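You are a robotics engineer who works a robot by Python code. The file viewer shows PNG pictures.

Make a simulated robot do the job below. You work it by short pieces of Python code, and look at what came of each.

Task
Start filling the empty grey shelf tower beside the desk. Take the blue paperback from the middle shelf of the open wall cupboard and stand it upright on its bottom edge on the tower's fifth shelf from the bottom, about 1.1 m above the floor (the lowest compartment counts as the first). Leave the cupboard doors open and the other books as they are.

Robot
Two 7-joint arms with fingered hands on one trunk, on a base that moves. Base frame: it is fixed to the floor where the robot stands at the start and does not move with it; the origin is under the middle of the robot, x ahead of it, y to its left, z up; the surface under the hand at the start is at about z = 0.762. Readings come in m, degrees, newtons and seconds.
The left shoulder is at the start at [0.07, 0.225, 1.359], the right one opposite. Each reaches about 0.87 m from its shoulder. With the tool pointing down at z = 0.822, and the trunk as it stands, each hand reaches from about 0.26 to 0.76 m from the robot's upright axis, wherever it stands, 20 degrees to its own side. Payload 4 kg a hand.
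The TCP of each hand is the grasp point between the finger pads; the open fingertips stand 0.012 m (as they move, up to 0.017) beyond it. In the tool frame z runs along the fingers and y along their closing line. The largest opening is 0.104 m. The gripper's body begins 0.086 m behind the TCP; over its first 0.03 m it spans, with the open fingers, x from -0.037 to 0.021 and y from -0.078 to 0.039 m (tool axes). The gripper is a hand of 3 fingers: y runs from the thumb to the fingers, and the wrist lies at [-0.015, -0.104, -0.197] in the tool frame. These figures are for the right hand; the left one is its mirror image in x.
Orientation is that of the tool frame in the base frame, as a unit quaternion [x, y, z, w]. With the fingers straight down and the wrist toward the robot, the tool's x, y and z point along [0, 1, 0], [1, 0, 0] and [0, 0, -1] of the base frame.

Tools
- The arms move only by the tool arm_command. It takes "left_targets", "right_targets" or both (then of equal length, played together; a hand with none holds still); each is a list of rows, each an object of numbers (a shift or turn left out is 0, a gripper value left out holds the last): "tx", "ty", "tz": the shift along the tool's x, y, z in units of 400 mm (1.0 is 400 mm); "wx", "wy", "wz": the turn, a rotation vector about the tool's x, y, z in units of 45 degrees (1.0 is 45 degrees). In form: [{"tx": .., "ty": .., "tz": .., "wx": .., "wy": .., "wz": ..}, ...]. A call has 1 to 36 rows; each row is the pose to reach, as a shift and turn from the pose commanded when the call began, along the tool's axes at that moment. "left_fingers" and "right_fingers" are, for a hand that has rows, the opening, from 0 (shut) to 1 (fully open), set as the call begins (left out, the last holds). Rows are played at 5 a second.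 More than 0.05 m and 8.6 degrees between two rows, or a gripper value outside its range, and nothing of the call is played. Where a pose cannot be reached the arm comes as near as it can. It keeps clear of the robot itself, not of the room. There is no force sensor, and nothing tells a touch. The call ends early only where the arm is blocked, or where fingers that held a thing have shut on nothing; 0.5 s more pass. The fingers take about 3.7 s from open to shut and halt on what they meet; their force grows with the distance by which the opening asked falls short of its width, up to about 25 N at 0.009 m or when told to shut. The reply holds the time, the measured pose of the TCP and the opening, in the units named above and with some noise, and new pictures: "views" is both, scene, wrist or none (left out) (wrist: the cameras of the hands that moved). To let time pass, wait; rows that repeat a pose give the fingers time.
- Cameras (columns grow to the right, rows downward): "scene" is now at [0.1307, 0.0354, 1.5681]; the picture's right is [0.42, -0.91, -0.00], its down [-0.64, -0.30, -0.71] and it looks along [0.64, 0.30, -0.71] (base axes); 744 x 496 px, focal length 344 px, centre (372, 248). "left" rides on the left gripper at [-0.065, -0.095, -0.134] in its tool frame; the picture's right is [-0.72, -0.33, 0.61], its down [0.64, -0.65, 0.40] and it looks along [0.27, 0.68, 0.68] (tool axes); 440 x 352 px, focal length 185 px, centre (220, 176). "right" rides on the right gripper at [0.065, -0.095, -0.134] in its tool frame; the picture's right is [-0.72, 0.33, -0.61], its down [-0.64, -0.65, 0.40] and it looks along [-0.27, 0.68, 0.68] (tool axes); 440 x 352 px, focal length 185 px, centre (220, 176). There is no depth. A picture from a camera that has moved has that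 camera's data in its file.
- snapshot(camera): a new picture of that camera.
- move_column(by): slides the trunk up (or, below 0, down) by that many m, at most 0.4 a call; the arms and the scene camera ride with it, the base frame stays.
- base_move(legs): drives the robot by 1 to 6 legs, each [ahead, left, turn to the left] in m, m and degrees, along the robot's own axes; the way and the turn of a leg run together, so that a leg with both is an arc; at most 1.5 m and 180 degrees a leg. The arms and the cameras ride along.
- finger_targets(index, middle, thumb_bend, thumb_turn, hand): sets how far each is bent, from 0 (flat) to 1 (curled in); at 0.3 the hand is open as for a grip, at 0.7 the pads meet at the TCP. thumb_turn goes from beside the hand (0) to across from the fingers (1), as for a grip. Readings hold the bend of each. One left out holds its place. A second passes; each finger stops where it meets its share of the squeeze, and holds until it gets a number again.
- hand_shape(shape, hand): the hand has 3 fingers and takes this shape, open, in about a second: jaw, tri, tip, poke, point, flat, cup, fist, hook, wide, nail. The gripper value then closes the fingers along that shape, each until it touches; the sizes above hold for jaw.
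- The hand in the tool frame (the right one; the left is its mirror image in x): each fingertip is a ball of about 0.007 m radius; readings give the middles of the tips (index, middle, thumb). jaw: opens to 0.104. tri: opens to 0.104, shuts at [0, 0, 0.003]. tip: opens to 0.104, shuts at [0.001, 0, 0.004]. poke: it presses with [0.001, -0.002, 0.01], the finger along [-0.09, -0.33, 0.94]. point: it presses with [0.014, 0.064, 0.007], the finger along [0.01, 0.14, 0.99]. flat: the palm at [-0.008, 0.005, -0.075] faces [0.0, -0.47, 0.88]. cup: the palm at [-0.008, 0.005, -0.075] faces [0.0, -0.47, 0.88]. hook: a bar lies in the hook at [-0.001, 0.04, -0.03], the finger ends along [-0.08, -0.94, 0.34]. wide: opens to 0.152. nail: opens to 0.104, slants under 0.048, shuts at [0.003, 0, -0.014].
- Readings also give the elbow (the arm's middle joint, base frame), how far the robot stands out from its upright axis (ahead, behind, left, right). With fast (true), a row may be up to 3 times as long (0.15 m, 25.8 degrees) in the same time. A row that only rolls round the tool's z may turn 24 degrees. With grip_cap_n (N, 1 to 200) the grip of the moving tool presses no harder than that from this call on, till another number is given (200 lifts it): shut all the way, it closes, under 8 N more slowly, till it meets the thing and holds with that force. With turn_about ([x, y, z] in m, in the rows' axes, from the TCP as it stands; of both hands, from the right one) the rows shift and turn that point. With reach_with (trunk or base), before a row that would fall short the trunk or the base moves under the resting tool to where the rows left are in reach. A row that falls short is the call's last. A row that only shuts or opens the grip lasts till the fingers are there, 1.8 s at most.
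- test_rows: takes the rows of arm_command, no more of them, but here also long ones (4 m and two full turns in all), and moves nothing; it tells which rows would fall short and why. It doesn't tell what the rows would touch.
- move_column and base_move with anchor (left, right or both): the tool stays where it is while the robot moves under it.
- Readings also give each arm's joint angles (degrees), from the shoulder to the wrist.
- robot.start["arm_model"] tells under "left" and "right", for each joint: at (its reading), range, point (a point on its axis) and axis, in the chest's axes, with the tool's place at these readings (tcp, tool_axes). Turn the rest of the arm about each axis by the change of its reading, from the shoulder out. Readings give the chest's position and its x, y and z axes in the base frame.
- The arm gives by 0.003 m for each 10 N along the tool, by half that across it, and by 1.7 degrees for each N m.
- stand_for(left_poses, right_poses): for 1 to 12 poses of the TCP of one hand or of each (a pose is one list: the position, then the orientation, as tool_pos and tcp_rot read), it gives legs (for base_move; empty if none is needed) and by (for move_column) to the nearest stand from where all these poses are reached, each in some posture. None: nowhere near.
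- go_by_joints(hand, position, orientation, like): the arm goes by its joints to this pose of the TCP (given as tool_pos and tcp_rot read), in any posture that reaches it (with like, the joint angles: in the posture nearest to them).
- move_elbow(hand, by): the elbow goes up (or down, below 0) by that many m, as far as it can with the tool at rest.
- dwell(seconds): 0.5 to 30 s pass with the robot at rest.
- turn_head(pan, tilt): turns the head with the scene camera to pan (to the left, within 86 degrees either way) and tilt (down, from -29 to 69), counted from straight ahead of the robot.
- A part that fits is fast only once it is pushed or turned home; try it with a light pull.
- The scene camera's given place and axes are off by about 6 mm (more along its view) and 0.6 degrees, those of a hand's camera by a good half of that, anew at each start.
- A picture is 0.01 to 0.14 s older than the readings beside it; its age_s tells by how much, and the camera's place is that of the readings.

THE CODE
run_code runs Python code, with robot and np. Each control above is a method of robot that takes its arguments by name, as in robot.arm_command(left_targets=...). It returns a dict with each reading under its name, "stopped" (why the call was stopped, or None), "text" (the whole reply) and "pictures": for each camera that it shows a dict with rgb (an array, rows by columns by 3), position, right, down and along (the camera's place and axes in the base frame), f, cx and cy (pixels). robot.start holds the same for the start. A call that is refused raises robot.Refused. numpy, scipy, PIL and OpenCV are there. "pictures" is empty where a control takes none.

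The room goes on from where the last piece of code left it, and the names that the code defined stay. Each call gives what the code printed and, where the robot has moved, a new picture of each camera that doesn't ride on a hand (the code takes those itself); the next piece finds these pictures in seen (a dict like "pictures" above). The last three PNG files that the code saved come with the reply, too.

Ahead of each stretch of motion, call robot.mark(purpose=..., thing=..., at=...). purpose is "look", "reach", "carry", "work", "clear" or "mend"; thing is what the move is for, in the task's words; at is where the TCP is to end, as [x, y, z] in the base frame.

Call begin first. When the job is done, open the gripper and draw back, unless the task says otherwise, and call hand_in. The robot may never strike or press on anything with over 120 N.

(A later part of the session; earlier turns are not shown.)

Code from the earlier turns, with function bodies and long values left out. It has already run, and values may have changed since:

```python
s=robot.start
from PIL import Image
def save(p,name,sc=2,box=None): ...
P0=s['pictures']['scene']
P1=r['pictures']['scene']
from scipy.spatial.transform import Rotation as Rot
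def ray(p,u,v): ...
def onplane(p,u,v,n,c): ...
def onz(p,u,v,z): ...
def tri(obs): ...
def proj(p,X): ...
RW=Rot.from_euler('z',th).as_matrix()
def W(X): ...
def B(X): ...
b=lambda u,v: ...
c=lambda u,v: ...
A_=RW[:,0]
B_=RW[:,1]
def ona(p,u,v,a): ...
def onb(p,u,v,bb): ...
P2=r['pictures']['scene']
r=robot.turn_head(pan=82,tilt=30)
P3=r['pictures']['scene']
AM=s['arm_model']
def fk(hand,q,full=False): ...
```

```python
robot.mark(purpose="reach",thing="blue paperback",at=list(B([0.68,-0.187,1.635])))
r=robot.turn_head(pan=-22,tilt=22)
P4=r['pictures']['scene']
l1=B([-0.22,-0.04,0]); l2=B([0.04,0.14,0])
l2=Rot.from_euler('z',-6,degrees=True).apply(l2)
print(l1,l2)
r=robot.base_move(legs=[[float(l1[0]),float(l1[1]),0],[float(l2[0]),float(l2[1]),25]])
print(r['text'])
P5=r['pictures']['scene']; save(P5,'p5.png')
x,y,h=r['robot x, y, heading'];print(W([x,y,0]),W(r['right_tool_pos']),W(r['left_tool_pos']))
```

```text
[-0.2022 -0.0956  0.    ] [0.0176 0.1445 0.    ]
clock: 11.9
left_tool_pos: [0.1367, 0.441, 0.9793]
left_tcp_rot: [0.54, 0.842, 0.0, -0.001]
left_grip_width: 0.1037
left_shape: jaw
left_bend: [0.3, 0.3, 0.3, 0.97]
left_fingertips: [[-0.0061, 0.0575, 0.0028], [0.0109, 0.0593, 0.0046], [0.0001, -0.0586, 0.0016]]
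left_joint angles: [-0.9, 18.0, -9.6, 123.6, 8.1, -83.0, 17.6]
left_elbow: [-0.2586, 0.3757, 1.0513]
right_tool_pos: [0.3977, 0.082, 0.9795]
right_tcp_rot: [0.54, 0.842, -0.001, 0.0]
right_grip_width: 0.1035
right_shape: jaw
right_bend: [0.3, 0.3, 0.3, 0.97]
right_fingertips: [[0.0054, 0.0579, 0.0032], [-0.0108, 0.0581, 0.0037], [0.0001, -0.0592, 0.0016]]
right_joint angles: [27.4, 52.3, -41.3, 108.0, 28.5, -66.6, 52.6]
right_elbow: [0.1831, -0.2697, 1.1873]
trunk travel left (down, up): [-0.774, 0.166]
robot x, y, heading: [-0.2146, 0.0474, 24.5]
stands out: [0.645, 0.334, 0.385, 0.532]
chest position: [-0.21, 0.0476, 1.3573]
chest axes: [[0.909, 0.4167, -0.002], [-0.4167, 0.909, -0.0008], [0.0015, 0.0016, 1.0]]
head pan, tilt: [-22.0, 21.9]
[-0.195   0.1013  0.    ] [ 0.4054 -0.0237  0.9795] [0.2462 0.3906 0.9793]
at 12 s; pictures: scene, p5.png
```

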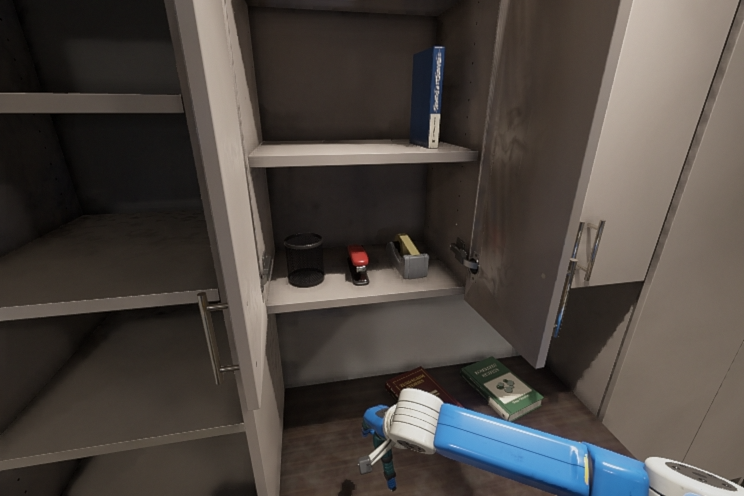

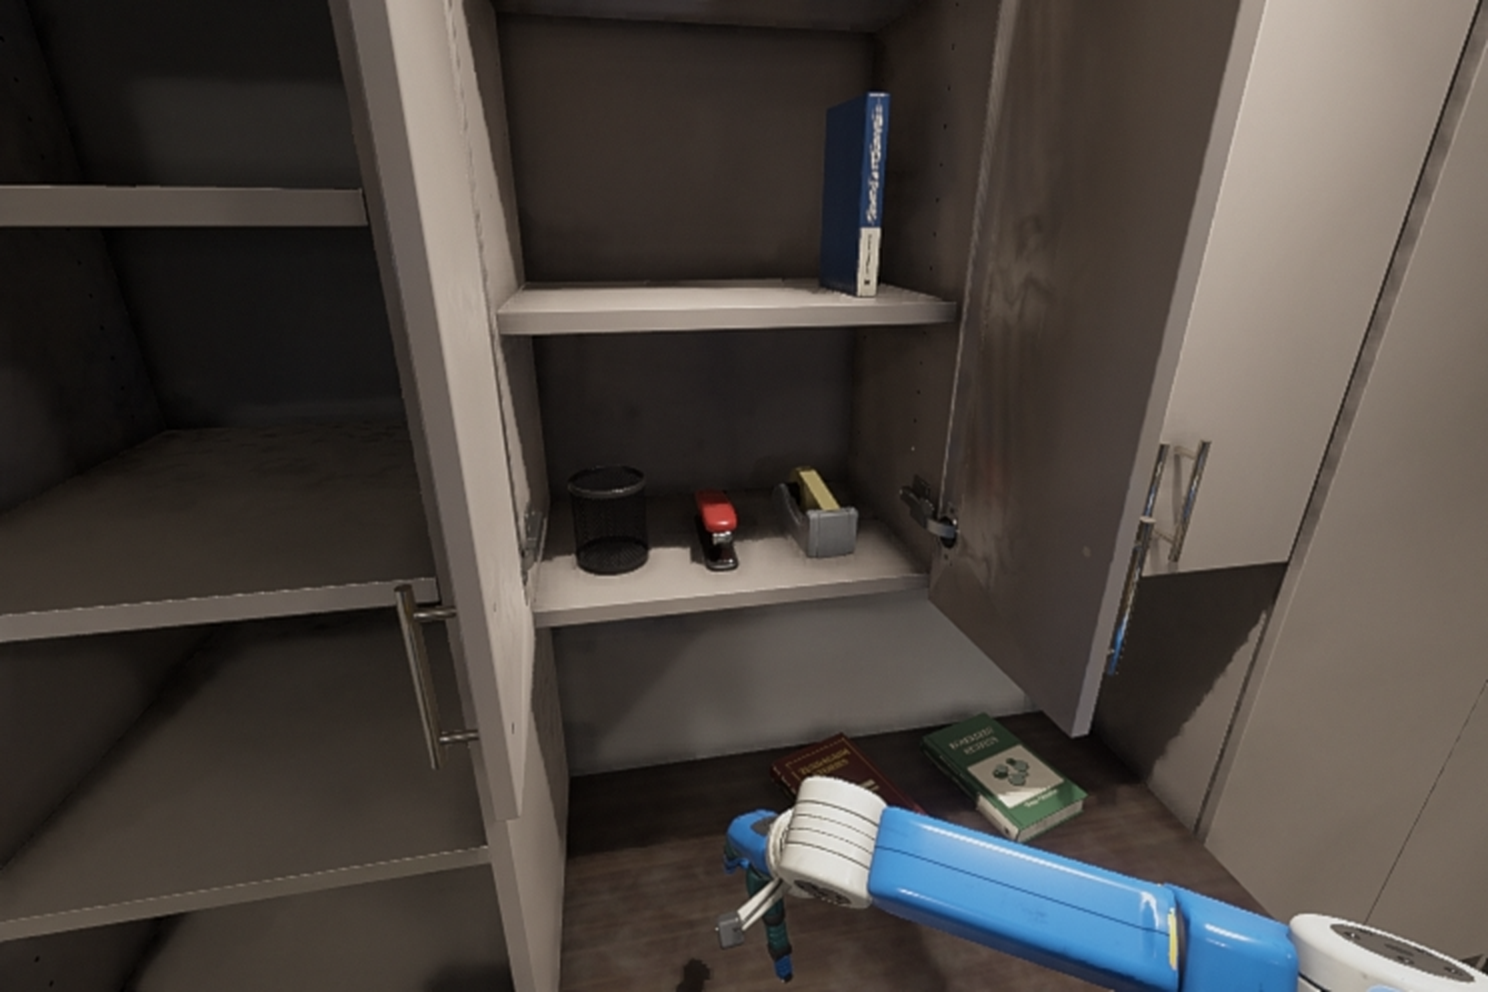

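```python
R5=r
print(proj(P4,B([0.634,-0.187,1.62])))
save(P4,'p4.png',2)
save(P5,'a.png',8,(390,35,500,170))
u,v=proj(P4,B([0.634,-0.187,1.62])).astype(int)
box4=(u-60,v-85,u+80,v+95);print(box4)
save(P4,'b.png',6,box4)
```

```text
[201.766   96.0468]
(np.int64(141), np.int64(11), np.int64(281), np.int64(191))
at 12 s; pictures: p4.png, a.png, b.png
```

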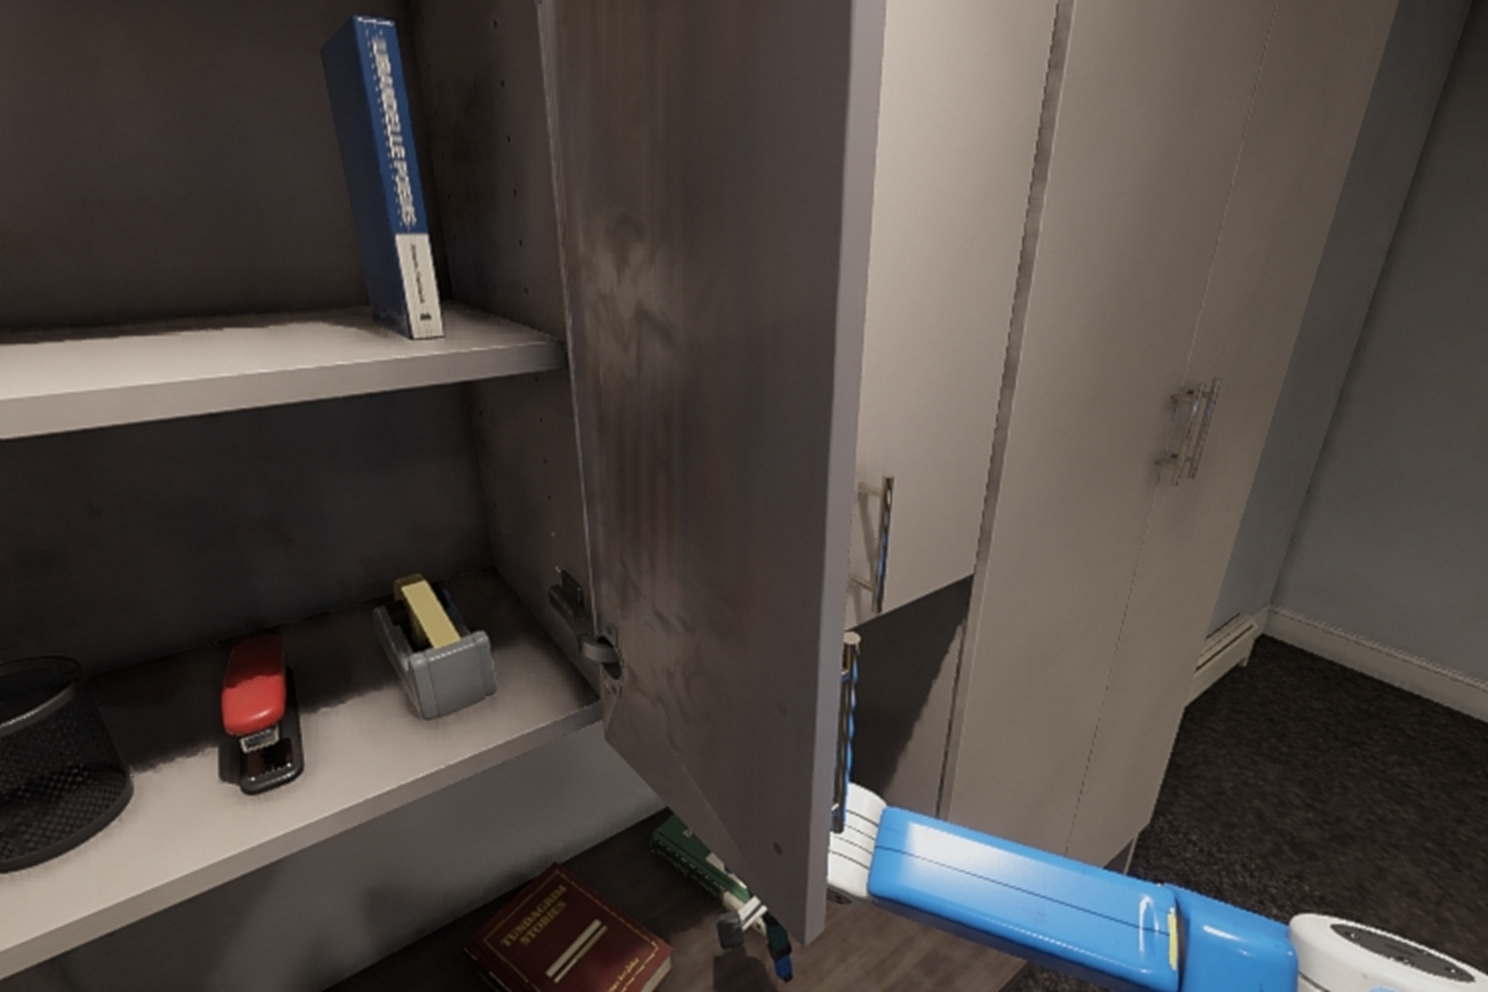

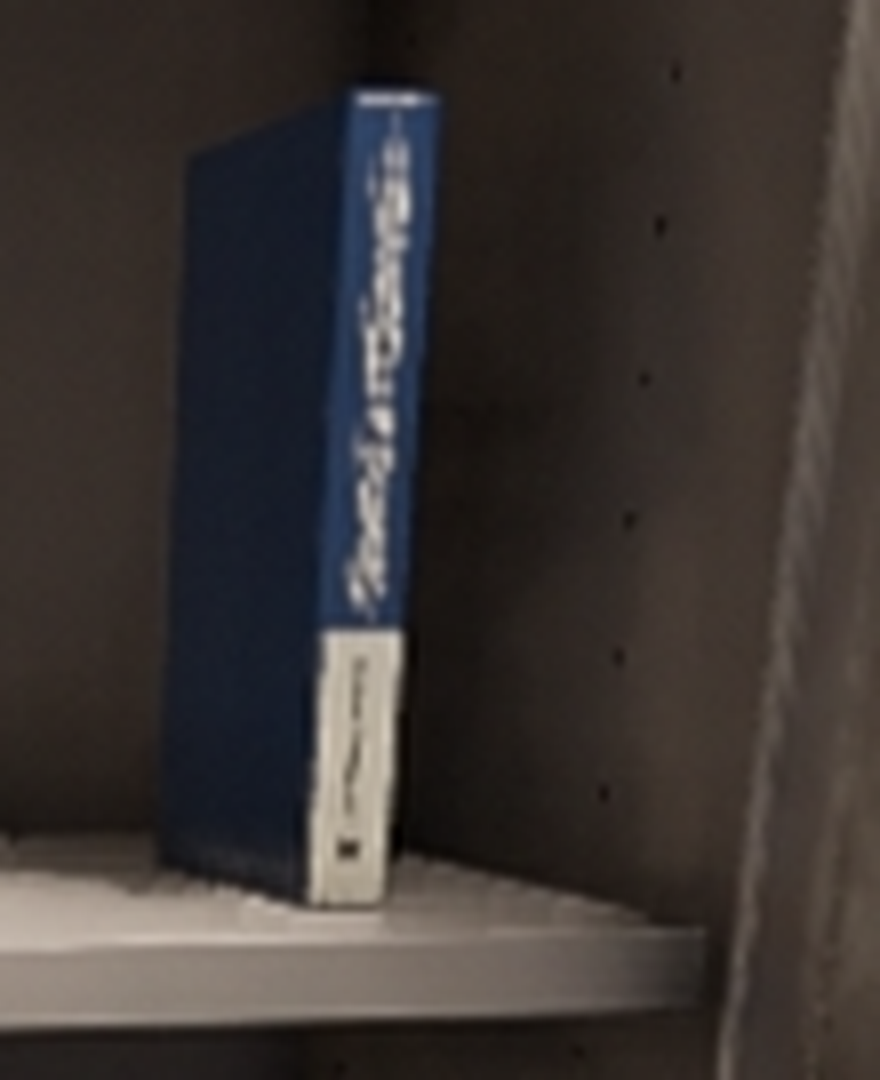

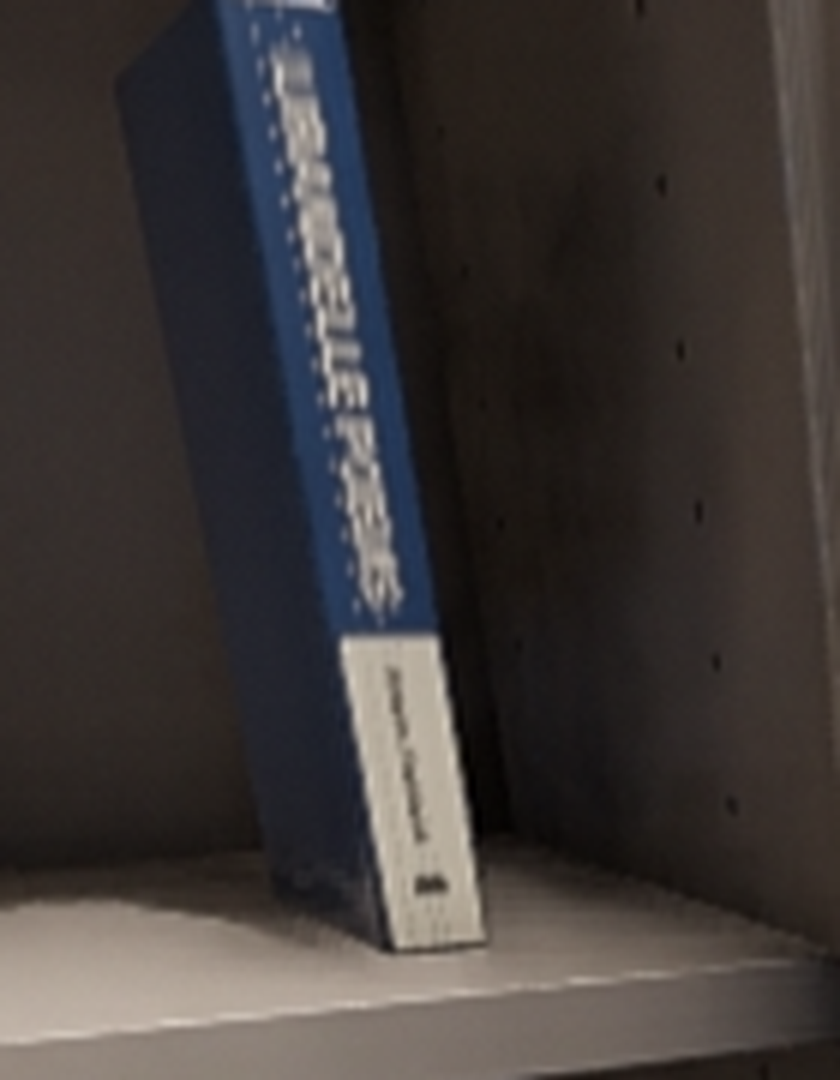

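```python
f1=lambda u,v:(P1,440+u/6,180+v/6)
f4=lambda u,v:(P4,141+u/6,11+v/6)
f5=lambda u,v:(P5,390+u/8,35+v/8)
h2=lambda p,u,v:(p,u/2,v/2)
OBS=dict(
 TL=[f1(279,111),f5(349,91),h2(P4,352,16)],
 TR=[f1(374,112),f5(441,93),h2(P4,395,20)],
 WL=[f1(286,601),f4(340,635),f5(323,631)],
 WR=[f1(371,601),f4(438,635),f5(404,631)],
 BL=[f1(286,878),f4(392,950),f5(309,905)],
 BR=[f1(369,878),f4(486,944),f5(384,905)],
 logo=[f1(327,818),f4(431,883),f5(348,850)],
 farT=[f1(146,167),f4(117,80),f5(189,160)],
 farB=[f1(146,792),f4(275,893),f5(160,862)],
 hole1=[f1(618,762),f4(732,804),f5(604,792)],
 hole2=[f1(619,627),f4(716,661),f5(618,656)],
 hole5=[f1(620,219),f4(661,184),f5(660,225)],
 shelfL=[h2(P1,464,672),h2(P5,498,312)],
 shelfR=[f1(755,941),f5(706,928)],
 Rdot=[h2(P0,1367,690),h2(P2,230,862),h2(P4,777,848)],
 Rcorner=[h2(P0,1322,787),h2(P2,318,931),h2(P4,806,943),h2(P5,1072,738)],
 Lcorner=[h2(P0,530,643),h2(P3,1131,953),h2(P5,518,817)],
 Lhandle=[h2(P0,358,366),h2(P3,1181,612),h2(P5,403,588)],
 tapeTL=[b(930,254),c(935,179),h2(P4,402,586),h2(P5,799,473)],
 tapeBR=[b(1008,399),c(1056,363),h2(P4,460,639),h2(P5,839,507)],
)
for n,o in OBS.items():
    X,e=tri(o);print(n,W(X),[list(x) for x in np.array(e).tolist()])
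def tips(r,h='right'):
    R=Rot.from_quat(r[h+'_tcp_rot']).as_matrix();return [np.array(r[h+'_tool_pos'])+R@np.array(t) for t in r[h+'_fingertips']]
print([proj(P5,t)*2 for t in tips(R5)])
print([proj(P0,t)*2 for t in tips(s)],[proj(P0,t)*2 for t in tips(s,'left')])
print([proj(W0right,t)*2 for t in tips(s)])
```

```text
TL [ 0.63   -0.1748  1.7105] [[-0.1, -0.1], [0.0, 0.2], [0.0, -0.2]]
TR [ 0.6286 -0.1967  1.7107] [[0.1, -0.5], [0.1, 0.2], [-0.2, 0.5]]
WL [ 0.6322 -0.1774  1.596 ] [[0.1, -0.3], [-0.2, -0.2], [0.1, 0.4]]
WR [ 0.6264 -0.1955  1.5962] [[0.3, -0.0], [-0.2, -0.4], [-0.2, 0.3]]
BL [ 0.6241 -0.1748  1.5324] [[0.2, -0.1], [-0.4, -0.5], [0.0, 0.4]]
BR [ 0.6245 -0.1945  1.532 ] [[0.5, 0.1], [-0.3, -0.6], [-0.2, 0.4]]
logo [ 0.6301 -0.1865  1.545 ] [[0.2, -0.0], [-0.3, -0.4], [-0.0, 0.3]]
farT [ 0.7358 -0.1727  1.7101] [[0.3, -0.5], [-0.3, 0.6], [-0.0, 0.0]]
farB [ 0.7291 -0.1708  1.5332] [[0.3, -0.6], [-0.6, -0.2], [0.1, 0.6]]
hole1 [ 0.6391 -0.2593  1.557 ] [[0.3, -0.4], [-0.4, -0.3], [0.0, 0.5]]
hole2 [ 0.6385 -0.2591  1.5894] [[0.3, -0.5], [-0.5, -0.3], [0.0, 0.6]]
hole5 [ 0.6409 -0.2602  1.6867] [[0.1, -0.5], [-0.2, 0.2], [0.0, 0.3]]
shelfL [0.5787 0.1619 1.5314] [[-0.2, -0.3], [0.2, 0.3]]
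shelfR [ 0.5705 -0.2534  1.5316] [[0.5, 0.0], [-0.3, 0.0]]
Rdot [ 0.3496 -0.2625  1.2704] [[-0.1, 1.4], [-0.4, -1.4], [-0.6, 0.3]]
Rcorner [ 0.3237 -0.263   1.2186] [[1.8, 2.1], [-3.7, -2.1], [-1.2, 1.1], [0.9, 1.7]]
Lcorner [0.336  0.1644 1.2227] [[-0.9, -0.9], [1.9, 3.1], [-1.1, 0.4]]
Lhandle [0.3569 0.213  1.3962] [[-1.9, -1.0], [3.5, 2.3], [-1.5, 0.7]]
tapeTL [ 0.7218 -0.1511  1.3114] [[0.2, -0.6], [0.2, -0.0], [-0.5, 0.0], [0.1, 0.5]]
tapeBR [ 0.6239 -0.1694  1.3033] [[0.8, -1.2], [-0.1, 0.3], [-1.0, -0.3], [0.4, 1.1]]
[array([729.2919, 872.0188]), array([743.6944, 867.0866]), array([781.6588, 975.7834])]
[array([1199.3468,  679.3976]), array([1217.8287,  685.8972]), array([1207.7084,  792.7343])] [array([760.026 , 596.1207]), array([746.2036, 590.5318]), array([704.7138, 682.2846])]
[array([452.5114, 341.7207]), array([471.7083, 359.8514]), array([366.0222, 557.5251])]
at 12 s; pictures: none, as the robot has not moved
```

```python
from scipy.spatial.transform import Slerp
def state(n=4):
    rs=[robot.snapshot(camera='right') for _ in range(n)]
    return rs
robot.mark(purpose="reach",thing="blue paperback",at=[float(v) for v in B([0.675,-0.183,1.635])])
r=robot.move_column(by=0.15)
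print(r['text'])
def pose(r,h='right'):
    return W(r[h+'_tool_pos']),RW.T@Rot.from_quat(r[h+'_tcp_rot']).as_matrix()
def rows(p0,R0,path):
    out=[]
    for p,R in path:
        t=R0.T@(np.array(p)-p0)/0.4; w=np.degrees(Rot.from_matrix(R0.T@R).as_rotvec())/45
        out.append(dict(zip(('tx','ty','tz','wx','wy','wz'),[float(v) for v in np.r_[t,w]])))
    return out
def steps(p0,R0,path):
    P=[(p0,R0)]+list(path)
    return max(np.linalg.norm(P[i+1][0]-P[i][0]) for i in range(len(path))),max(np.degrees(Rot.from_matrix(P[i][1].T@P[i+1][1]).magnitude()) for i in range(len(path)))
def bez(pts,t):
    pts=[np.array(p,float) for p in pts]
    while len(pts)>1: pts=[(1-t)*pts[i]+t*pts[i+1] for i in range(len(pts)-1)]
    return pts[0]
RG=Rot.from_euler('z',1.0,degrees=True).as_matrix()@np.array([[0,0,1],[0,-1,0],[1,0,0]],float).T
wr=np.array([-0.015,-0.104,-0.197])
p0,R0=pose(r)
pre=np.array([0.585,-0.184,1.635])
w0=p0+R0@wr;w1=pre+RG@wr
sl=Slerp([0,1],Rot.from_matrix([R0,RG]))
N=24;path=[]
ss=lambda t:0.5*t+0.5*(3*t*t-2*t**3)
for i in range(1,N+1):
    t=ss(i/N);R=sl(ss(min(1,i/(N-3)))).as_matrix()
    w=bez([w0,[0.25,-0.065,1.45],[0.22,-0.08,1.64],w1],t)
    p=w-R@wr;path.append((p,R))
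    print(i,w,p,p+R@[0,0.06,0.012],p+R@[-0.02,0.06,0.012],p+R@[0.065,-0.095,-0.134])
print(steps(p0,R0,path))
print(robot.test_rows(right_targets=rows(p0,R0,path+[(np.array([0.68,-0.183,1.635]),RG),(np.array([0.68,-0.183,1.66]),RG)]))['text'])
```

```text
clock: 14.4
left_tool_pos: [0.1378, 0.4392, 1.1291]
left_tcp_rot: [0.54, 0.842, -0.001, -0.002]
left_grip_width: 0.1037
left_shape: jaw
left_bend: [0.3, 0.3, 0.3, 0.97]
left_fingertips: [[-0.0061, 0.0575, 0.0028], [0.0109, 0.0593, 0.0046], [0.0001, -0.0586, 0.0016]]
left_joint angles: [-0.9, 18.0, -9.7, 123.6, 8.1, -82.9, 17.6]
left_elbow: [-0.2598, 0.3748, 1.2024]
right_tool_pos: [0.3967, 0.0806, 1.1283]
right_tcp_rot: [0.54, 0.842, -0.001, -0.001]
right_grip_width: 0.1035
right_shape: jaw
right_bend: [0.3, 0.3, 0.3, 0.97]
right_fingertips: [[0.0054, 0.0579, 0.0032], [-0.0108, 0.0581, 0.0037], [0.0001, -0.0592, 0.0016]]
right_joint angles: [27.4, 52.3, -41.3, 108.0, 28.4, -66.6, 52.6]
right_elbow: [0.1786, -0.2721, 1.3373]
trunk travel left (down, up): [-0.924, 0.016]
robot x, y, heading: [-0.2145, 0.047, 24.5]
stands out: [0.645, 0.334, 0.383, 0.534]
chest position: [-0.209, 0.0467, 1.5081]
chest axes: [[0.9091, 0.4165, -0.0022], [-0.4165, 0.9091, 0.0005], [0.0022, 0.0005, 1.0]]
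head pan, tilt: [-22.0, 21.9]
1 [ 0.3008 -0.0576  1.3344] [ 0.4074 -0.022   1.1415] [ 0.4671 -0.0137  1.1314] [ 0.4698 -0.0335  1.1308] [0.3009 0.0251 1.2743]
2 [ 0.2964 -0.0584  1.3453] [ 0.4116 -0.0191  1.1581] [ 0.472  -0.0131  1.1506] [ 0.4739 -0.0329  1.1492] [0.3023 0.0268 1.289 ]
3 [ 0.2915 -0.0592  1.3582] [ 0.4167 -0.0166  1.1783] [ 0.4776 -0.0134  1.1737] [ 0.4785 -0.0332  1.1713] [0.3041 0.0283 1.3068]
4 [ 0.2862 -0.0602  1.3729] [ 0.4226 -0.0149  1.2019] [ 0.4837 -0.015   1.2004] [ 0.4836 -0.0347  1.1968] [0.3063 0.0291 1.3275]
5 [ 0.2809 -0.0614  1.3893] [ 0.429  -0.0145  1.2289] [ 0.49   -0.0184  1.2304] [ 0.4889 -0.0378  1.2256] [0.309  0.0292 1.3509]
6 [ 0.2758 -0.0626  1.4072] [ 0.4359 -0.0156  1.2588] [ 0.4963 -0.0239  1.2635] [ 0.4942 -0.0427  1.2572] [0.312  0.0281 1.3769]
7 [ 0.2711 -0.064   1.4263] [ 0.443  -0.0186  1.2913] [ 0.5024 -0.0316  1.2988] [ 0.4993 -0.0498  1.2911] [0.3153 0.0257 1.405 ]
8 [ 0.267  -0.0655  1.4463] [ 0.4503 -0.0237  1.3258] [ 0.5079 -0.0418  1.3358] [ 0.5041 -0.0591  1.3265] [0.3189 0.0218 1.4347]
9 [ 0.2639 -0.0671  1.4667] [ 0.4575 -0.031   1.3615] [ 0.5128 -0.0543  1.3736] [ 0.5083 -0.0705  1.3627] [0.3227 0.0165 1.4654]
10 [ 0.262  -0.0687  1.4873] [ 0.4645 -0.0404  1.3977] [ 0.5169 -0.0689  1.4112] [ 0.512  -0.0838  1.3988] [0.3269 0.0097 1.4965]
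11 [ 0.2615 -0.0703  1.5075] [ 0.4713 -0.0518  1.4334] [ 0.5203 -0.0854  1.4478] [ 0.5152 -0.0988  1.434 ] [0.3314 0.0016 1.5271]
12 [ 0.2626 -0.0719  1.5269] [ 0.4778 -0.0648  1.4679] [ 0.5231 -0.1032  1.4826] [ 0.5179 -0.1151  1.4674] [ 0.3362 -0.0076  1.5567]
13 [ 0.2655 -0.0735  1.5452] [ 0.4842 -0.079   1.5003] [ 0.5254 -0.1219  1.5146] [ 0.5204 -0.1322  1.4982] [ 0.3415 -0.0176  1.5845]
14 [ 0.2704 -0.0751  1.562 ] [ 0.4905 -0.0941  1.5299] [ 0.5275 -0.141   1.5433] [ 0.5228 -0.1496  1.5259] [ 0.3475 -0.0282  1.61  ]
15 [ 0.2771 -0.0765  1.5768] [ 0.497  -0.1094  1.5562] [ 0.5297 -0.1597  1.5682] [ 0.5256 -0.1667  1.5499] [ 0.3541 -0.0389  1.6326]
16 [ 0.2857 -0.0778  1.5896] [ 0.5037 -0.1245  1.5788] [ 0.5323 -0.1777  1.589 ] [ 0.5288 -0.1832  1.5701] [ 0.3615 -0.0495  1.652 ]
17 [ 0.296  -0.079   1.6002] [ 0.511  -0.139   1.5975] [ 0.5357 -0.1944  1.6056] [ 0.5329 -0.1985  1.5862] [ 0.3699 -0.0596  1.6681]
18 [ 0.3078 -0.0801  1.6085] [ 0.519  -0.1524  1.6123] [ 0.54   -0.2095  1.6182] [ 0.538  -0.2123  1.5985] [ 0.3791 -0.069   1.6808]
19 [ 0.3207 -0.081   1.6146] [ 0.5277 -0.1644  1.6234] [ 0.5456 -0.2227  1.6271] [ 0.5443 -0.2244  1.6072] [ 0.3893 -0.0773  1.6903]
20 [ 0.3344 -0.0817  1.6186] [ 0.5371 -0.1746  1.631 ] [ 0.5523 -0.2338  1.6328] [ 0.5517 -0.2346  1.6128] [ 0.4001 -0.0845  1.6968]
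21 [ 0.3484 -0.0824  1.6208] [ 0.5472 -0.1829  1.6358] [ 0.5602 -0.2427  1.6358] [ 0.5602 -0.2427  1.6158] [ 0.4115 -0.0902  1.7008]
22 [ 0.3621 -0.0828  1.6215] [ 0.5609 -0.1834  1.6365] [ 0.5739 -0.2432  1.6365] [ 0.5739 -0.2432  1.6165] [ 0.4252 -0.0907  1.7015]
23 [ 0.3749 -0.0832  1.6211] [ 0.5737 -0.1837  1.6361] [ 0.5867 -0.2435  1.6361] [ 0.5867 -0.2435  1.6161] [ 0.438  -0.0911  1.7011]
24 [ 0.3862 -0.0835  1.62  ] [ 0.585 -0.184  1.635] [ 0.598  -0.2438  1.635 ] [ 0.598  -0.2438  1.615 ] [ 0.4494 -0.0914  1.7   ]
(np.float64(0.0381076935787684), np.float64(7.448607719387246))
every row is in reach
right fingertips at the last pose, as now bent (base frame): [[0.722, -0.056, 1.669], [0.723, -0.057, 1.652], [0.689, 0.056, 1.663]]
at 14 s; pictures: scene
```

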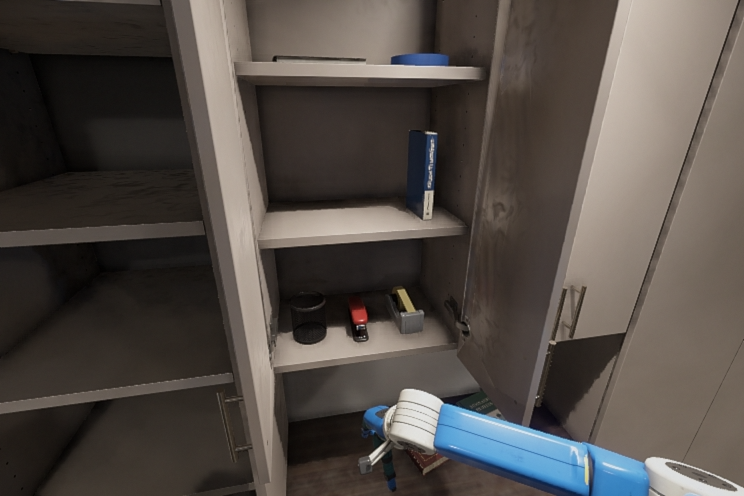

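```python
P6=seen['scene']
pre=np.array([0.58,-0.175,1.635]);w1=pre+RG@wr
path=[]
for i in range(1,N+1):
    t=ss(i/N);R=sl(ss(min(1,i/(N-2)))).as_matrix()
    w=bez([w0,[0.26,-0.062,1.45],[0.23,-0.072,1.63],w1],t)
    path.append((w-R@wr,R))
print(steps(p0,R0,path))
r=robot.arm_command(right_targets=rows(p0,R0,path),right_fingers=0.55,views='both')
print(r['text']);R7=r
P7=r['pictures']['scene'];H7=r['pictures']['right']
print(pose(r),[W(t) for t in tips(r)])
save(P7,'a.png',5,(330,100,530,290));save(H7,'h.png',3)
```

```text
(np.float64(0.03666590408475332), np.float64(7.101503154210442))
clock: 20.2
left_tool_pos: [0.1369, 0.4403, 1.1279]
left_tcp_rot: [0.54, 0.842, 0.0, -0.001]
left_grip_width: 0.1037
left_shape: jaw
left_bend: [0.3, 0.3, 0.3, 0.97]
left_fingertips: [[-0.0061, 0.0575, 0.0028], [0.0109, 0.0593, 0.0046], [0.0001, -0.0586, 0.0016]]
left_joint angles: [-1.0, 18.0, -9.6, 123.7, 8.1, -83.0, 17.6]
left_elbow: [-0.2598, 0.3748, 1.2024]
right_tool_pos: [0.6054, -0.0201, 1.6383]
right_tcp_rot: [0.699, 0.099, 0.701, -0.101]
right_grip_width: 0.0571
right_shape: jaw
right_bend: [0.48, 0.48, 0.48, 1.0]
right_fingertips: [[0.0059, 0.0356, 0.0034], [-0.0113, 0.0348, 0.005], [0.0003, -0.0366, 0.004]]
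right_joint angles: [51.2, 35.8, -3.6, 99.0, -26.6, -83.5, 128.6]
right_elbow: [0.2524, -0.1465, 1.3868]
right joints allow a turn about the tool's z of: [210.0, -160.0]
trunk travel left (down, up): [-0.924, 0.016]
robot x, y, heading: [-0.2145, 0.047, 24.5]
stands out: [0.736, 0.334, 0.384, 0.463]
chest position: [-0.2087, 0.047, 1.5083]
chest axes: [[0.9091, 0.4166, -0.0024], [-0.4166, 0.9091, 0.0004], [0.0024, 0.0006, 1.0]]
head pan, tilt: [-22.0, 21.9]
(array([ 0.5796, -0.1761,  1.6383]), array([[-0.0031,  0.022 ,  0.9998],
       [-0.0025, -0.9998,  0.022 ],
       [ 1.    , -0.0024,  0.0032]])) [array([ 0.5837, -0.2116,  1.6441]), array([ 0.5854, -0.2108,  1.6269]), array([ 0.5828, -0.1394,  1.6387])]
at 20 s; pictures: scene, a.png, h.png
```

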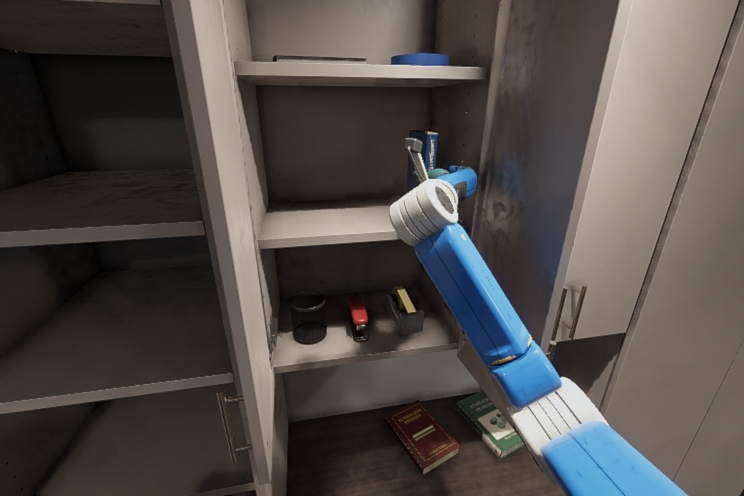

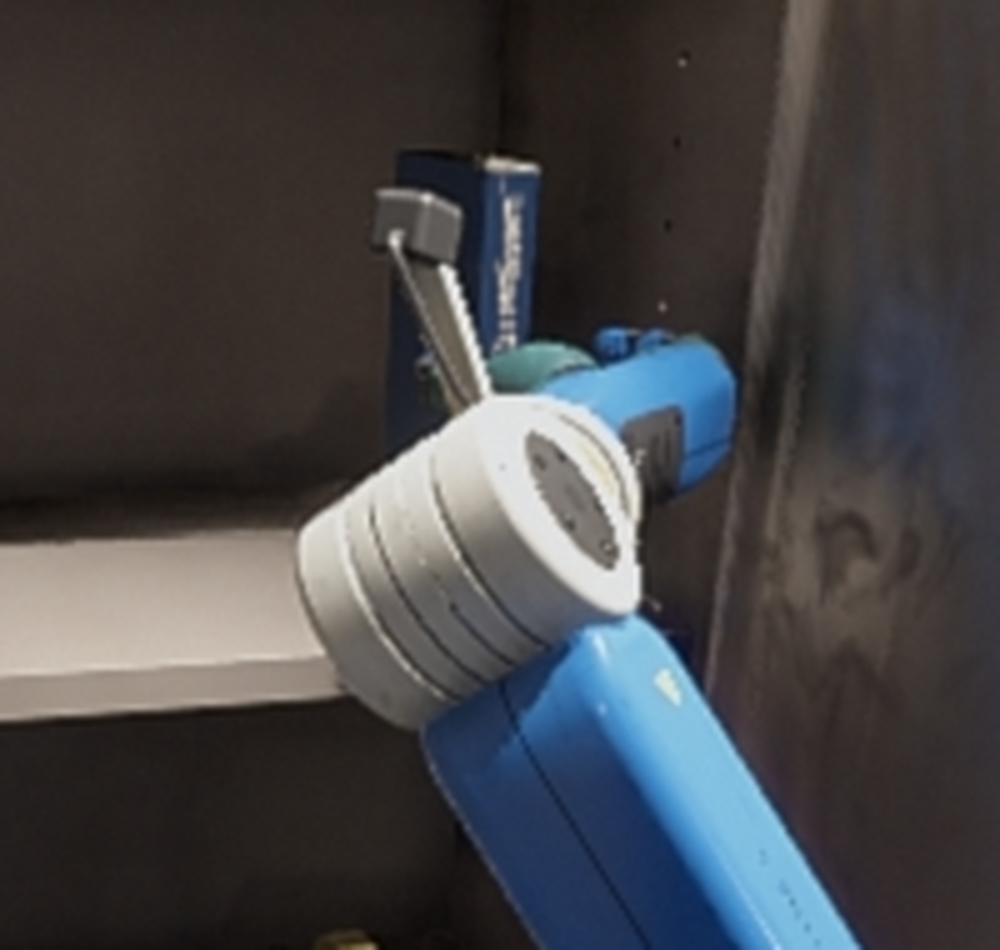

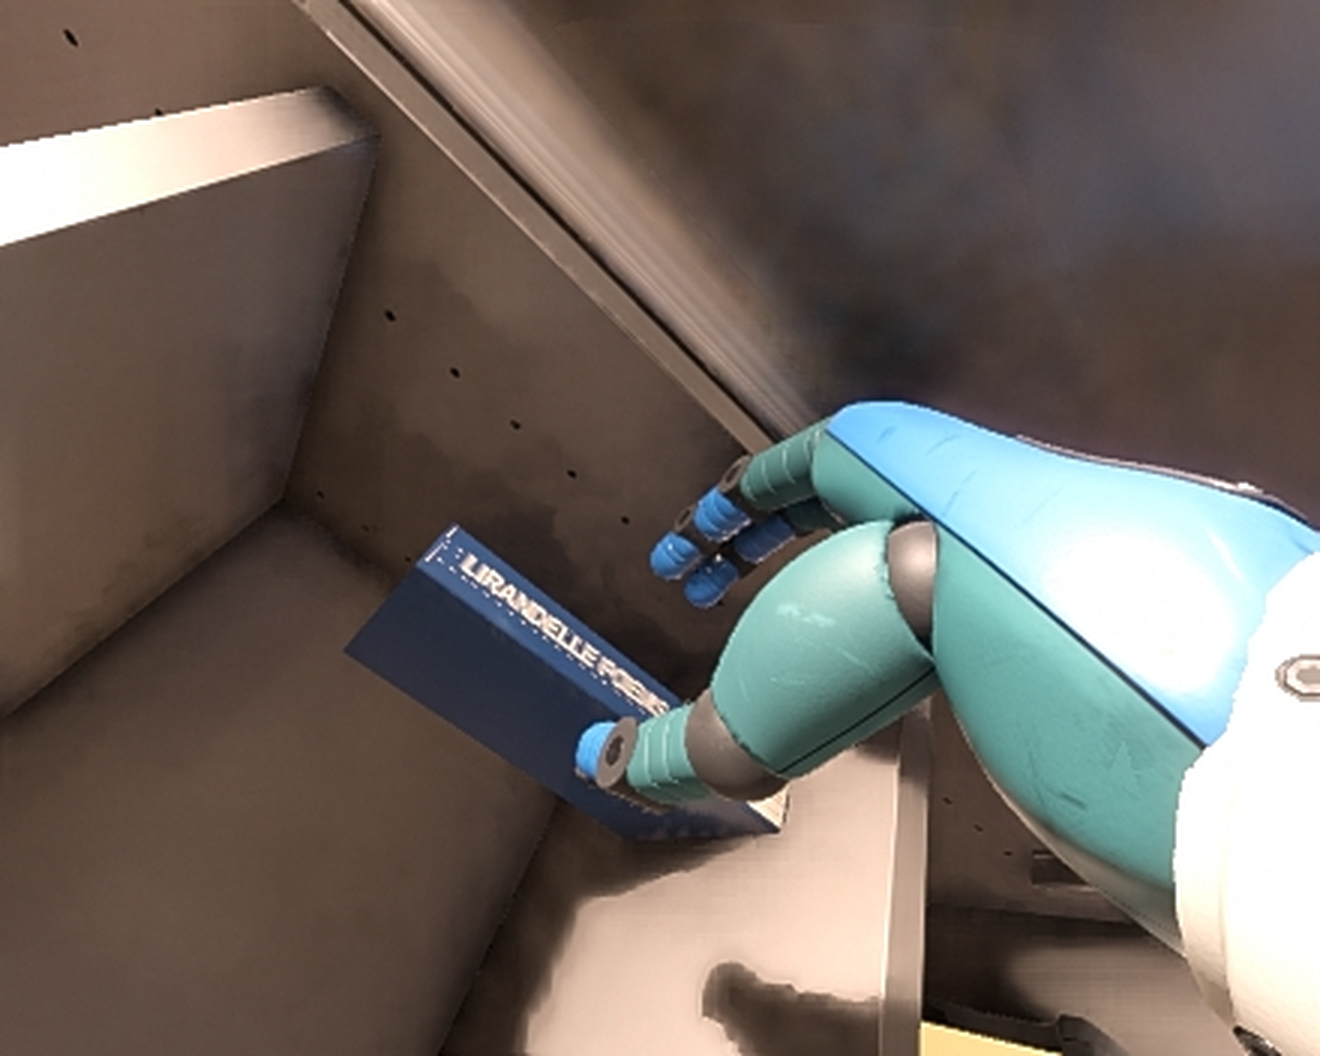

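```python
from PIL import ImageDraw
h7=lambda u,v:(H7,u/3,v/3)
ex=dict(TL=h7(418,562),TR=h7(457,524),BL=h7(781,831),farT=h7(344,651),farB=h7(631,841))
for n,o in ex.items():
    X,_=tri(OBS[n]);X2,e=tri(OBS[n]+[o])
    print(n,proj(H7,X)*3,np.array(o[1:])*3,W(X2))
print([proj(H7,t)*3 for t in tips(R7)],[(proj(P7,t)-[330,100])*5 for t in tips(R7)])
def overlay(p,pts,name,sc,box=None,rad=None):
    save(p,name,sc,box);im=Image.open(name);d=ImageDraw.Draw(im);o=np.array(box[:2]) if box else np.zeros(2)
    for X in pts:
        u,v=(proj(p,X)-o)*sc
        rr=3 if rad is None else rad*p['f']/((X-p['position'])@p['along'])*sc
        d.ellipse([u-rr,v-rr,u+rr,v+rr],outline='red')
    im.save(name)
overlay(H7,tips(R7),'h.png',8,(170,140,290,290),0.007)
overlay(P7,tips(R7)+[H7['position']],'a.png',10,(395,120,490,210),0.007)
save(P6,'b.png',8,(390,115,480,240))
print([pose(x)[0] for x in state()])
```

```text
TL [397.0754 550.3273] [418. 562.] [ 0.6128 -0.169   1.7064]
TR [437.4094 506.9348] [457. 524.] [ 0.6148 -0.1909  1.7066]
BL [763.9061 814.2093] [781. 831.] [ 0.6118 -0.1701  1.5341]
farT [332.1182 636.155 ] [344. 651.] [ 0.7102 -0.1653  1.7053]
farB [618.8428 827.3275] [631. 841.] [ 0.7107 -0.1654  1.5354]
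[array([659.0713, 549.1288]), array([689.4639, 582.0307]), array([585.0413, 744.0281])] [array([610.0819, 350.7969]), array([602.3978, 394.4151]), array([433.7235, 372.2646])]
Traceback (most recent call last):
  File "code13", line 19, in <module>
    print([pose(x)[0] for x in state()])
           ~~~~^^^
  File "code11", line 10, in pose
    return W(r[h+'_tool_pos']),RW.T@Rot.from_quat(r[h+'_tcp_rot']).as_matrix()
             ~^^^^^^^^^^^^^^^
KeyError: 'right_tool_pos'
at 20 s; pictures: h.png, a.png, b.png
```

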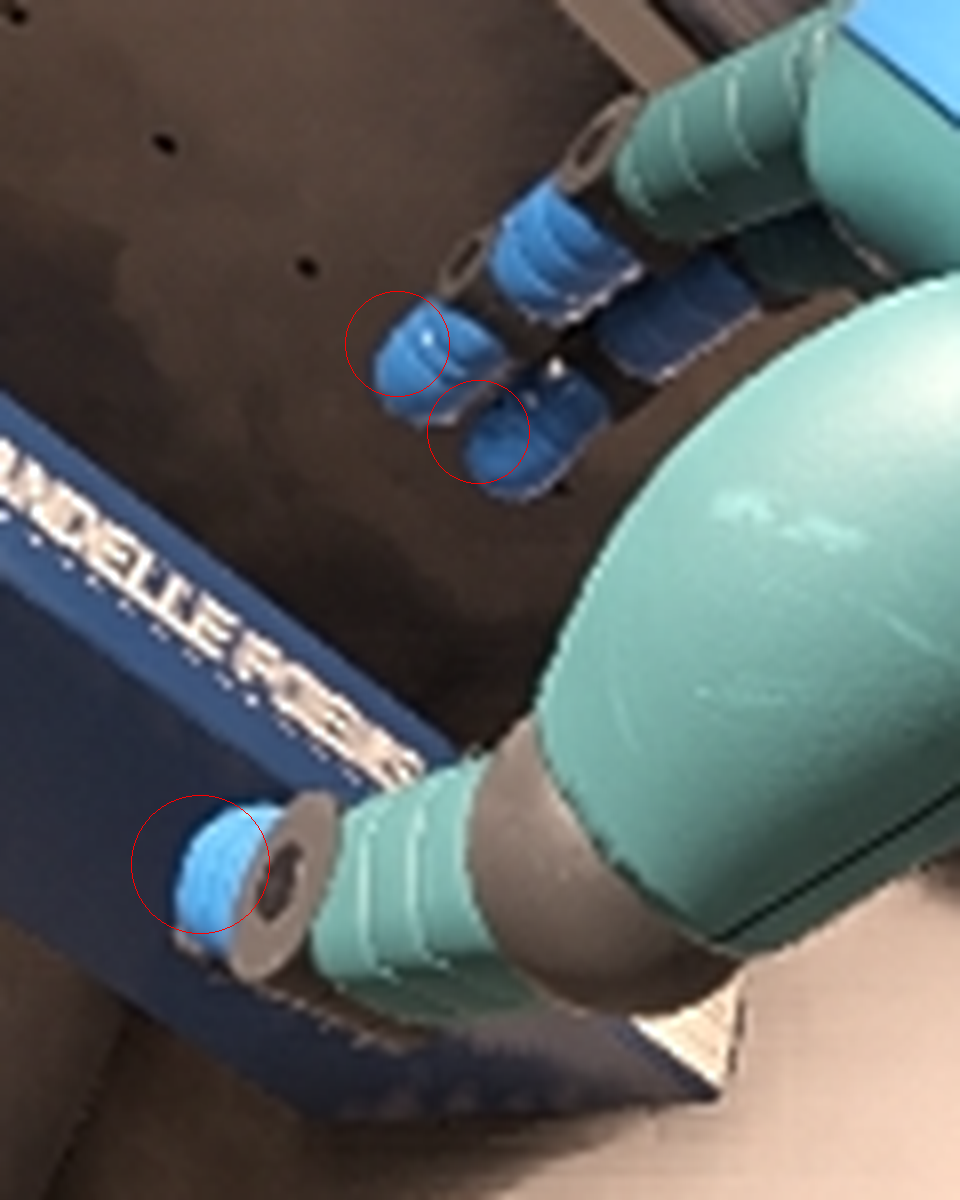

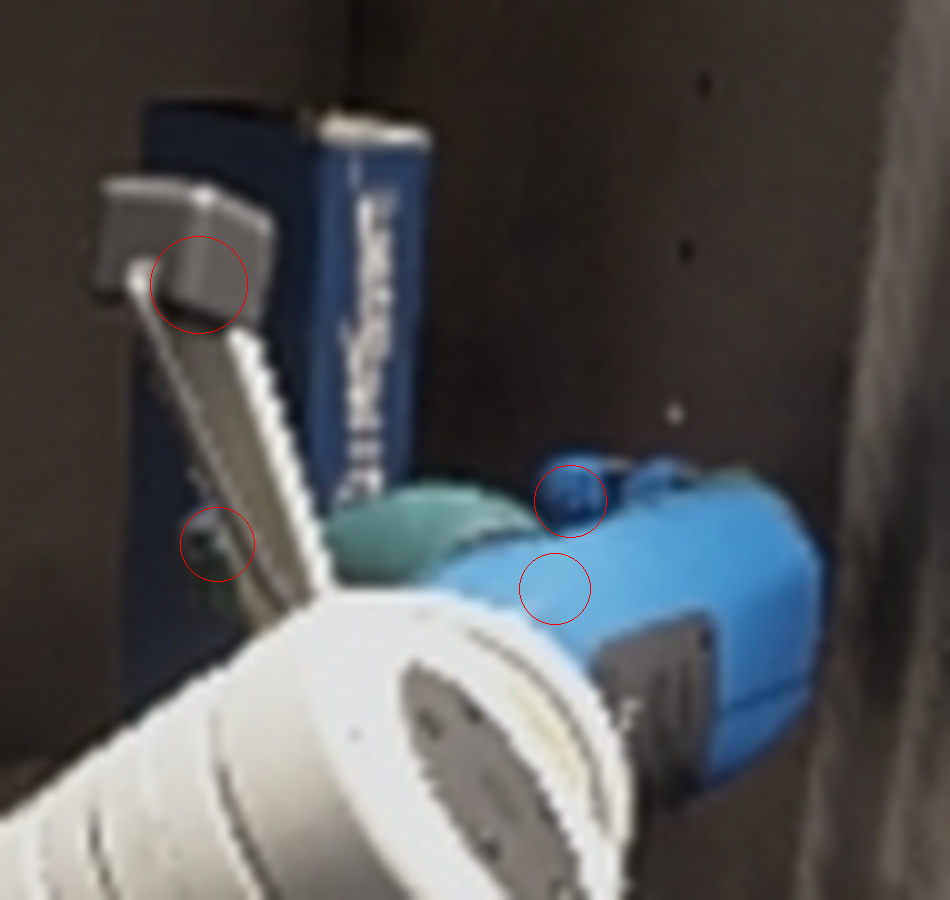

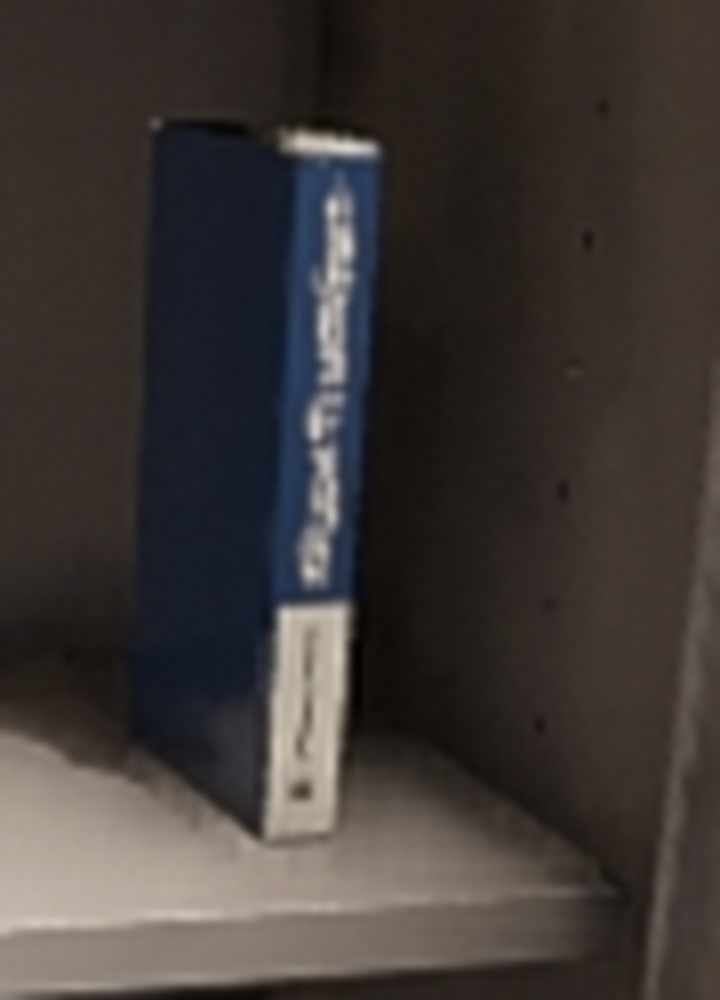

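```python
from scipy.optimize import least_squares
f6=lambda u,v:(P6,390+u/8,115+v/8)
O={k:list(v) for k,v in OBS.items() if k not in('Rcorner','Lcorner','Lhandle','tapeBR','shelfR')}
for n,o in ex.items(): O[n].append(o)
for n,o in dict(TL=f6(293,153),TR=f6(384,153),WL=f6(277,604),WR=f6(353,601),BL=f6(264,841),BR=f6(335,835),logo=f6(301,791),farT=f6(155,123),farB=f6(129,738),hole1=f6(540,725),hole2=f6(550,605),hole5=f6(588,239)).items(): O[n].append(o)
O['hole5'].append(h7(571,474))
O['hole6']=[f1(620,81),f5(677,71),f6(603,106),h7(515,425)]
O['hole4']=[f1(620,355),f5(645,379),f4(681,349),h7(625,520)]
print(proj(H7,tri(OBS['hole5'])[0])*3)
t7=tips(R7)
K=[((H7,170+427/8,140+370/8),t7[0]),((H7,170+517/8,140+450/8),t7[1]),((H7,170+243/8,140+882/8),t7[2]),((P7,395+57.0,120+49.0),t7[0]),(h2(P5,785,973),tips(R5)[2]),(h2(P0,1208,790),tips(s)[2]),(h2(P0,707,679),tips(s,'left')[2])]
def corr(p,c):
    M=np.array([p['right'],p['down'],p['along']]).T
    M2=M@Rot.from_rotvec(c[3:6]).as_matrix()
    q=dict(p);q['position']=np.array(p['position'])+M@c[:3];q['right'],q['down'],q['along']=M2.T
    return q
def BA(O,K):
    names=list(O);X0=np.array([tri(O[n])[0] for n in names])
    ids={}
    for n in names:
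        for o in O[n]: ids.setdefault(id(o[0]),o[0])
    for o,_ in K: ids.setdefault(id(o[0]),o[0])
    keys=list(ids)
    def cams(x):
        return {k:corr(ids[k],(x[:6] if ids[k]['f']>300 else x[6:12])+x[12+6*i:18+6*i]) for i,k in enumerate(keys)}
    n0=12+6*len(keys)
    def res(x):
        C=cams(x);X=x[n0:].reshape(-1,3)
        e=[x[:6]/np.array([.004,.004,.007,.007,.007,.007]),x[6:12]/np.array([.0025,.0025,.004,.004,.004,.004]),x[12:n0]/np.tile([.0007]*3+[.0012]*3,len(keys))]
        for n,Xn in zip(names,X):
            for p,u,v in O[n]: e.append((proj(C[id(p)],Xn)-[u,v])/0.4)
        for (p,u,v),Xk in K: e.append((proj(C[id(p)],Xk)-[u,v])/1.0)
        return np.concatenate(e)
    sol=least_squares(res,np.r_[np.zeros(n0),X0.ravel()],x_scale=0.01,loss='soft_l1',f_scale=2)
    cov=np.linalg.inv(sol.jac.T@sol.jac)
    print('cost',sol.cost,len(sol.fun)-len(sol.x),'scene',sol.x[:6],'hand',sol.x[6:12])
    out={}
    for i,n in enumerate(names):
        j=n0+3*i;out[n]=W(sol.x[j:j+3]);print(n,out[n],np.sqrt(np.diag(RW.T@cov[j:j+3,j:j+3]@RW)))
    return sol.x[:6],sol.x[6:12],out
cS,cH,PT=BA(O,K)
```

```text
[554.2565 464.5031]
cost 24.20358225302447 105 scene [-0.0034  0.0005 -0.0012 -0.0024  0.0019 -0.0006] hand [-0.0038 -0.0017 -0.0009  0.0042 -0.0011  0.0011]
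TL [ 0.6202 -0.1695  1.7073] [0.0025 0.0013 0.0008]
TR [ 0.6198 -0.1909  1.7074] [0.0024 0.0014 0.0008]
WL [ 0.6253 -0.1728  1.5946] [0.0036 0.0015 0.001 ]
WR [ 0.6212 -0.1913  1.5948] [0.0038 0.0016 0.001 ]
BL [ 0.6204 -0.1712  1.5313] [0.0021 0.0011 0.0012]
BR [ 0.621  -0.1909  1.5309] [0.004  0.0017 0.0014]
logo [ 0.6234 -0.1819  1.5442] [0.0039 0.0016 0.0013]
farT [ 0.7294 -0.1684  1.7074] [0.0037 0.0014 0.0009]
farB [ 0.7254 -0.1675  1.5317] [0.0029 0.0013 0.0013]
hole1 [ 0.631  -0.2533  1.5561] [0.0043 0.0023 0.0013]
hole2 [ 0.6336 -0.2545  1.588 ] [0.0043 0.0022 0.0011]
hole5 [ 0.6321 -0.2538  1.6841] [0.0024 0.0016 0.0009]
shelfL [0.5778 0.1645 1.5296] [0.0037 0.0012 0.0014]
Rdot [ 0.3448 -0.256   1.2766] [0.0026 0.0025 0.0035]
tapeTL [ 0.7172 -0.1479  1.3114] [0.0052 0.0016 0.0028]
hole6 [ 0.6324 -0.2542  1.7163] [0.0027 0.0019 0.0009]
hole4 [ 0.631  -0.2534  1.652 ] [0.0023 0.0016 0.0009]
at 20 s; pictures: none, as the robot has not moved
```

```python
def camM(p): return np.array([p['right'],p['down'],p['along']]).T
Rt=Rot.from_quat(R7['right_tcp_rot']).as_matrix()
cam_t=Rt.T@(H7['position']-np.array(R7['right_tool_pos']));cam_R=Rt.T@camM(H7)
def now(n=8):
    ps=[];Rs=[]
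    for _ in range(n):
        p=robot.snapshot(camera='right')['pictures']['right'];R=camM(p)@cam_R.T
        ps.append(p['position']-R@cam_t);Rs.append(R)
    return W(np.mean(ps,0)),RW.T@Rot.from_matrix(Rs).mean().as_matrix(),np.std(ps,0)
p0,R0,sd=now();print(p0,R0,sd,cam_t)
assert np.linalg.norm(p0-pose(R7)[0])<0.004
G=np.array([0.663,-0.1795,1.636])
sl=Slerp([0,1],Rot.from_matrix([R0,RG]))
path=[(bez([p0,[0.60,G[1]-0.001,G[2]],[0.62,G[1]-0.001,G[2]],G],ss(i/7)),sl(min(1,i/3)).as_matrix()) for i in range(1,8)]
robot.mark(purpose="reach",thing="blue paperback",at=[float(v) for v in B(G)])
r=robot.arm_command(right_targets=rows(p0,R0,path),views='both');R8=r
print(r['stopped'],pose(r),now(),r['right_joint angles'],W(r['right_elbow']))
P8=r['pictures']['scene'];H8=r['pictures']['right']
save(P8,'a.png',5,(330,100,530,290));save(H8,'h.png',3)
print({n:proj(corr(H8,cH),B(PT[n]))*3 for n in ('TL','TR','farT','farB','BL','hole6','hole5')})
```

```text
[ 0.5796 -0.1761  1.6383] [[-0.0031  0.022   0.9998]
 [-0.0025 -0.9998  0.022 ]
 [ 1.     -0.0024  0.0032]] [0. 0. 0.] [ 0.0637 -0.0946 -0.1337]
None (array([ 0.663 , -0.1777,  1.6356]), array([[-0.0016,  0.012 ,  0.9999],
       [-0.0012, -0.9999,  0.012 ],
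       [ 1.    , -0.0012,  0.0016]])) (array([ 0.6639, -0.1775,  1.6373]), array([[-0.0043,  0.0121,  0.9999],
       [-0.0012, -0.9999,  0.0121],
       [ 1.    , -0.0012,  0.0043]]), array([0., 0., 0.])) [60.6, 34.0, -6.4, 75.9, -29.5, -71.5, 135.4] [ 0.232  -0.1773  1.4281]
{'TL': array([528.413 , 427.4698]), 'TR': array([572.8663, 379.2983]), 'farT': array([387.5644, 593.5719]), 'farB': array([739.6056, 843.4384]), 'BL': array([989.2514, 827.2545]), 'hole6': array([617.6211, 291.368 ]), 'hole5': array([687.0103, 361.6008])}
at 22 s; pictures: scene, a.png, h.png
```

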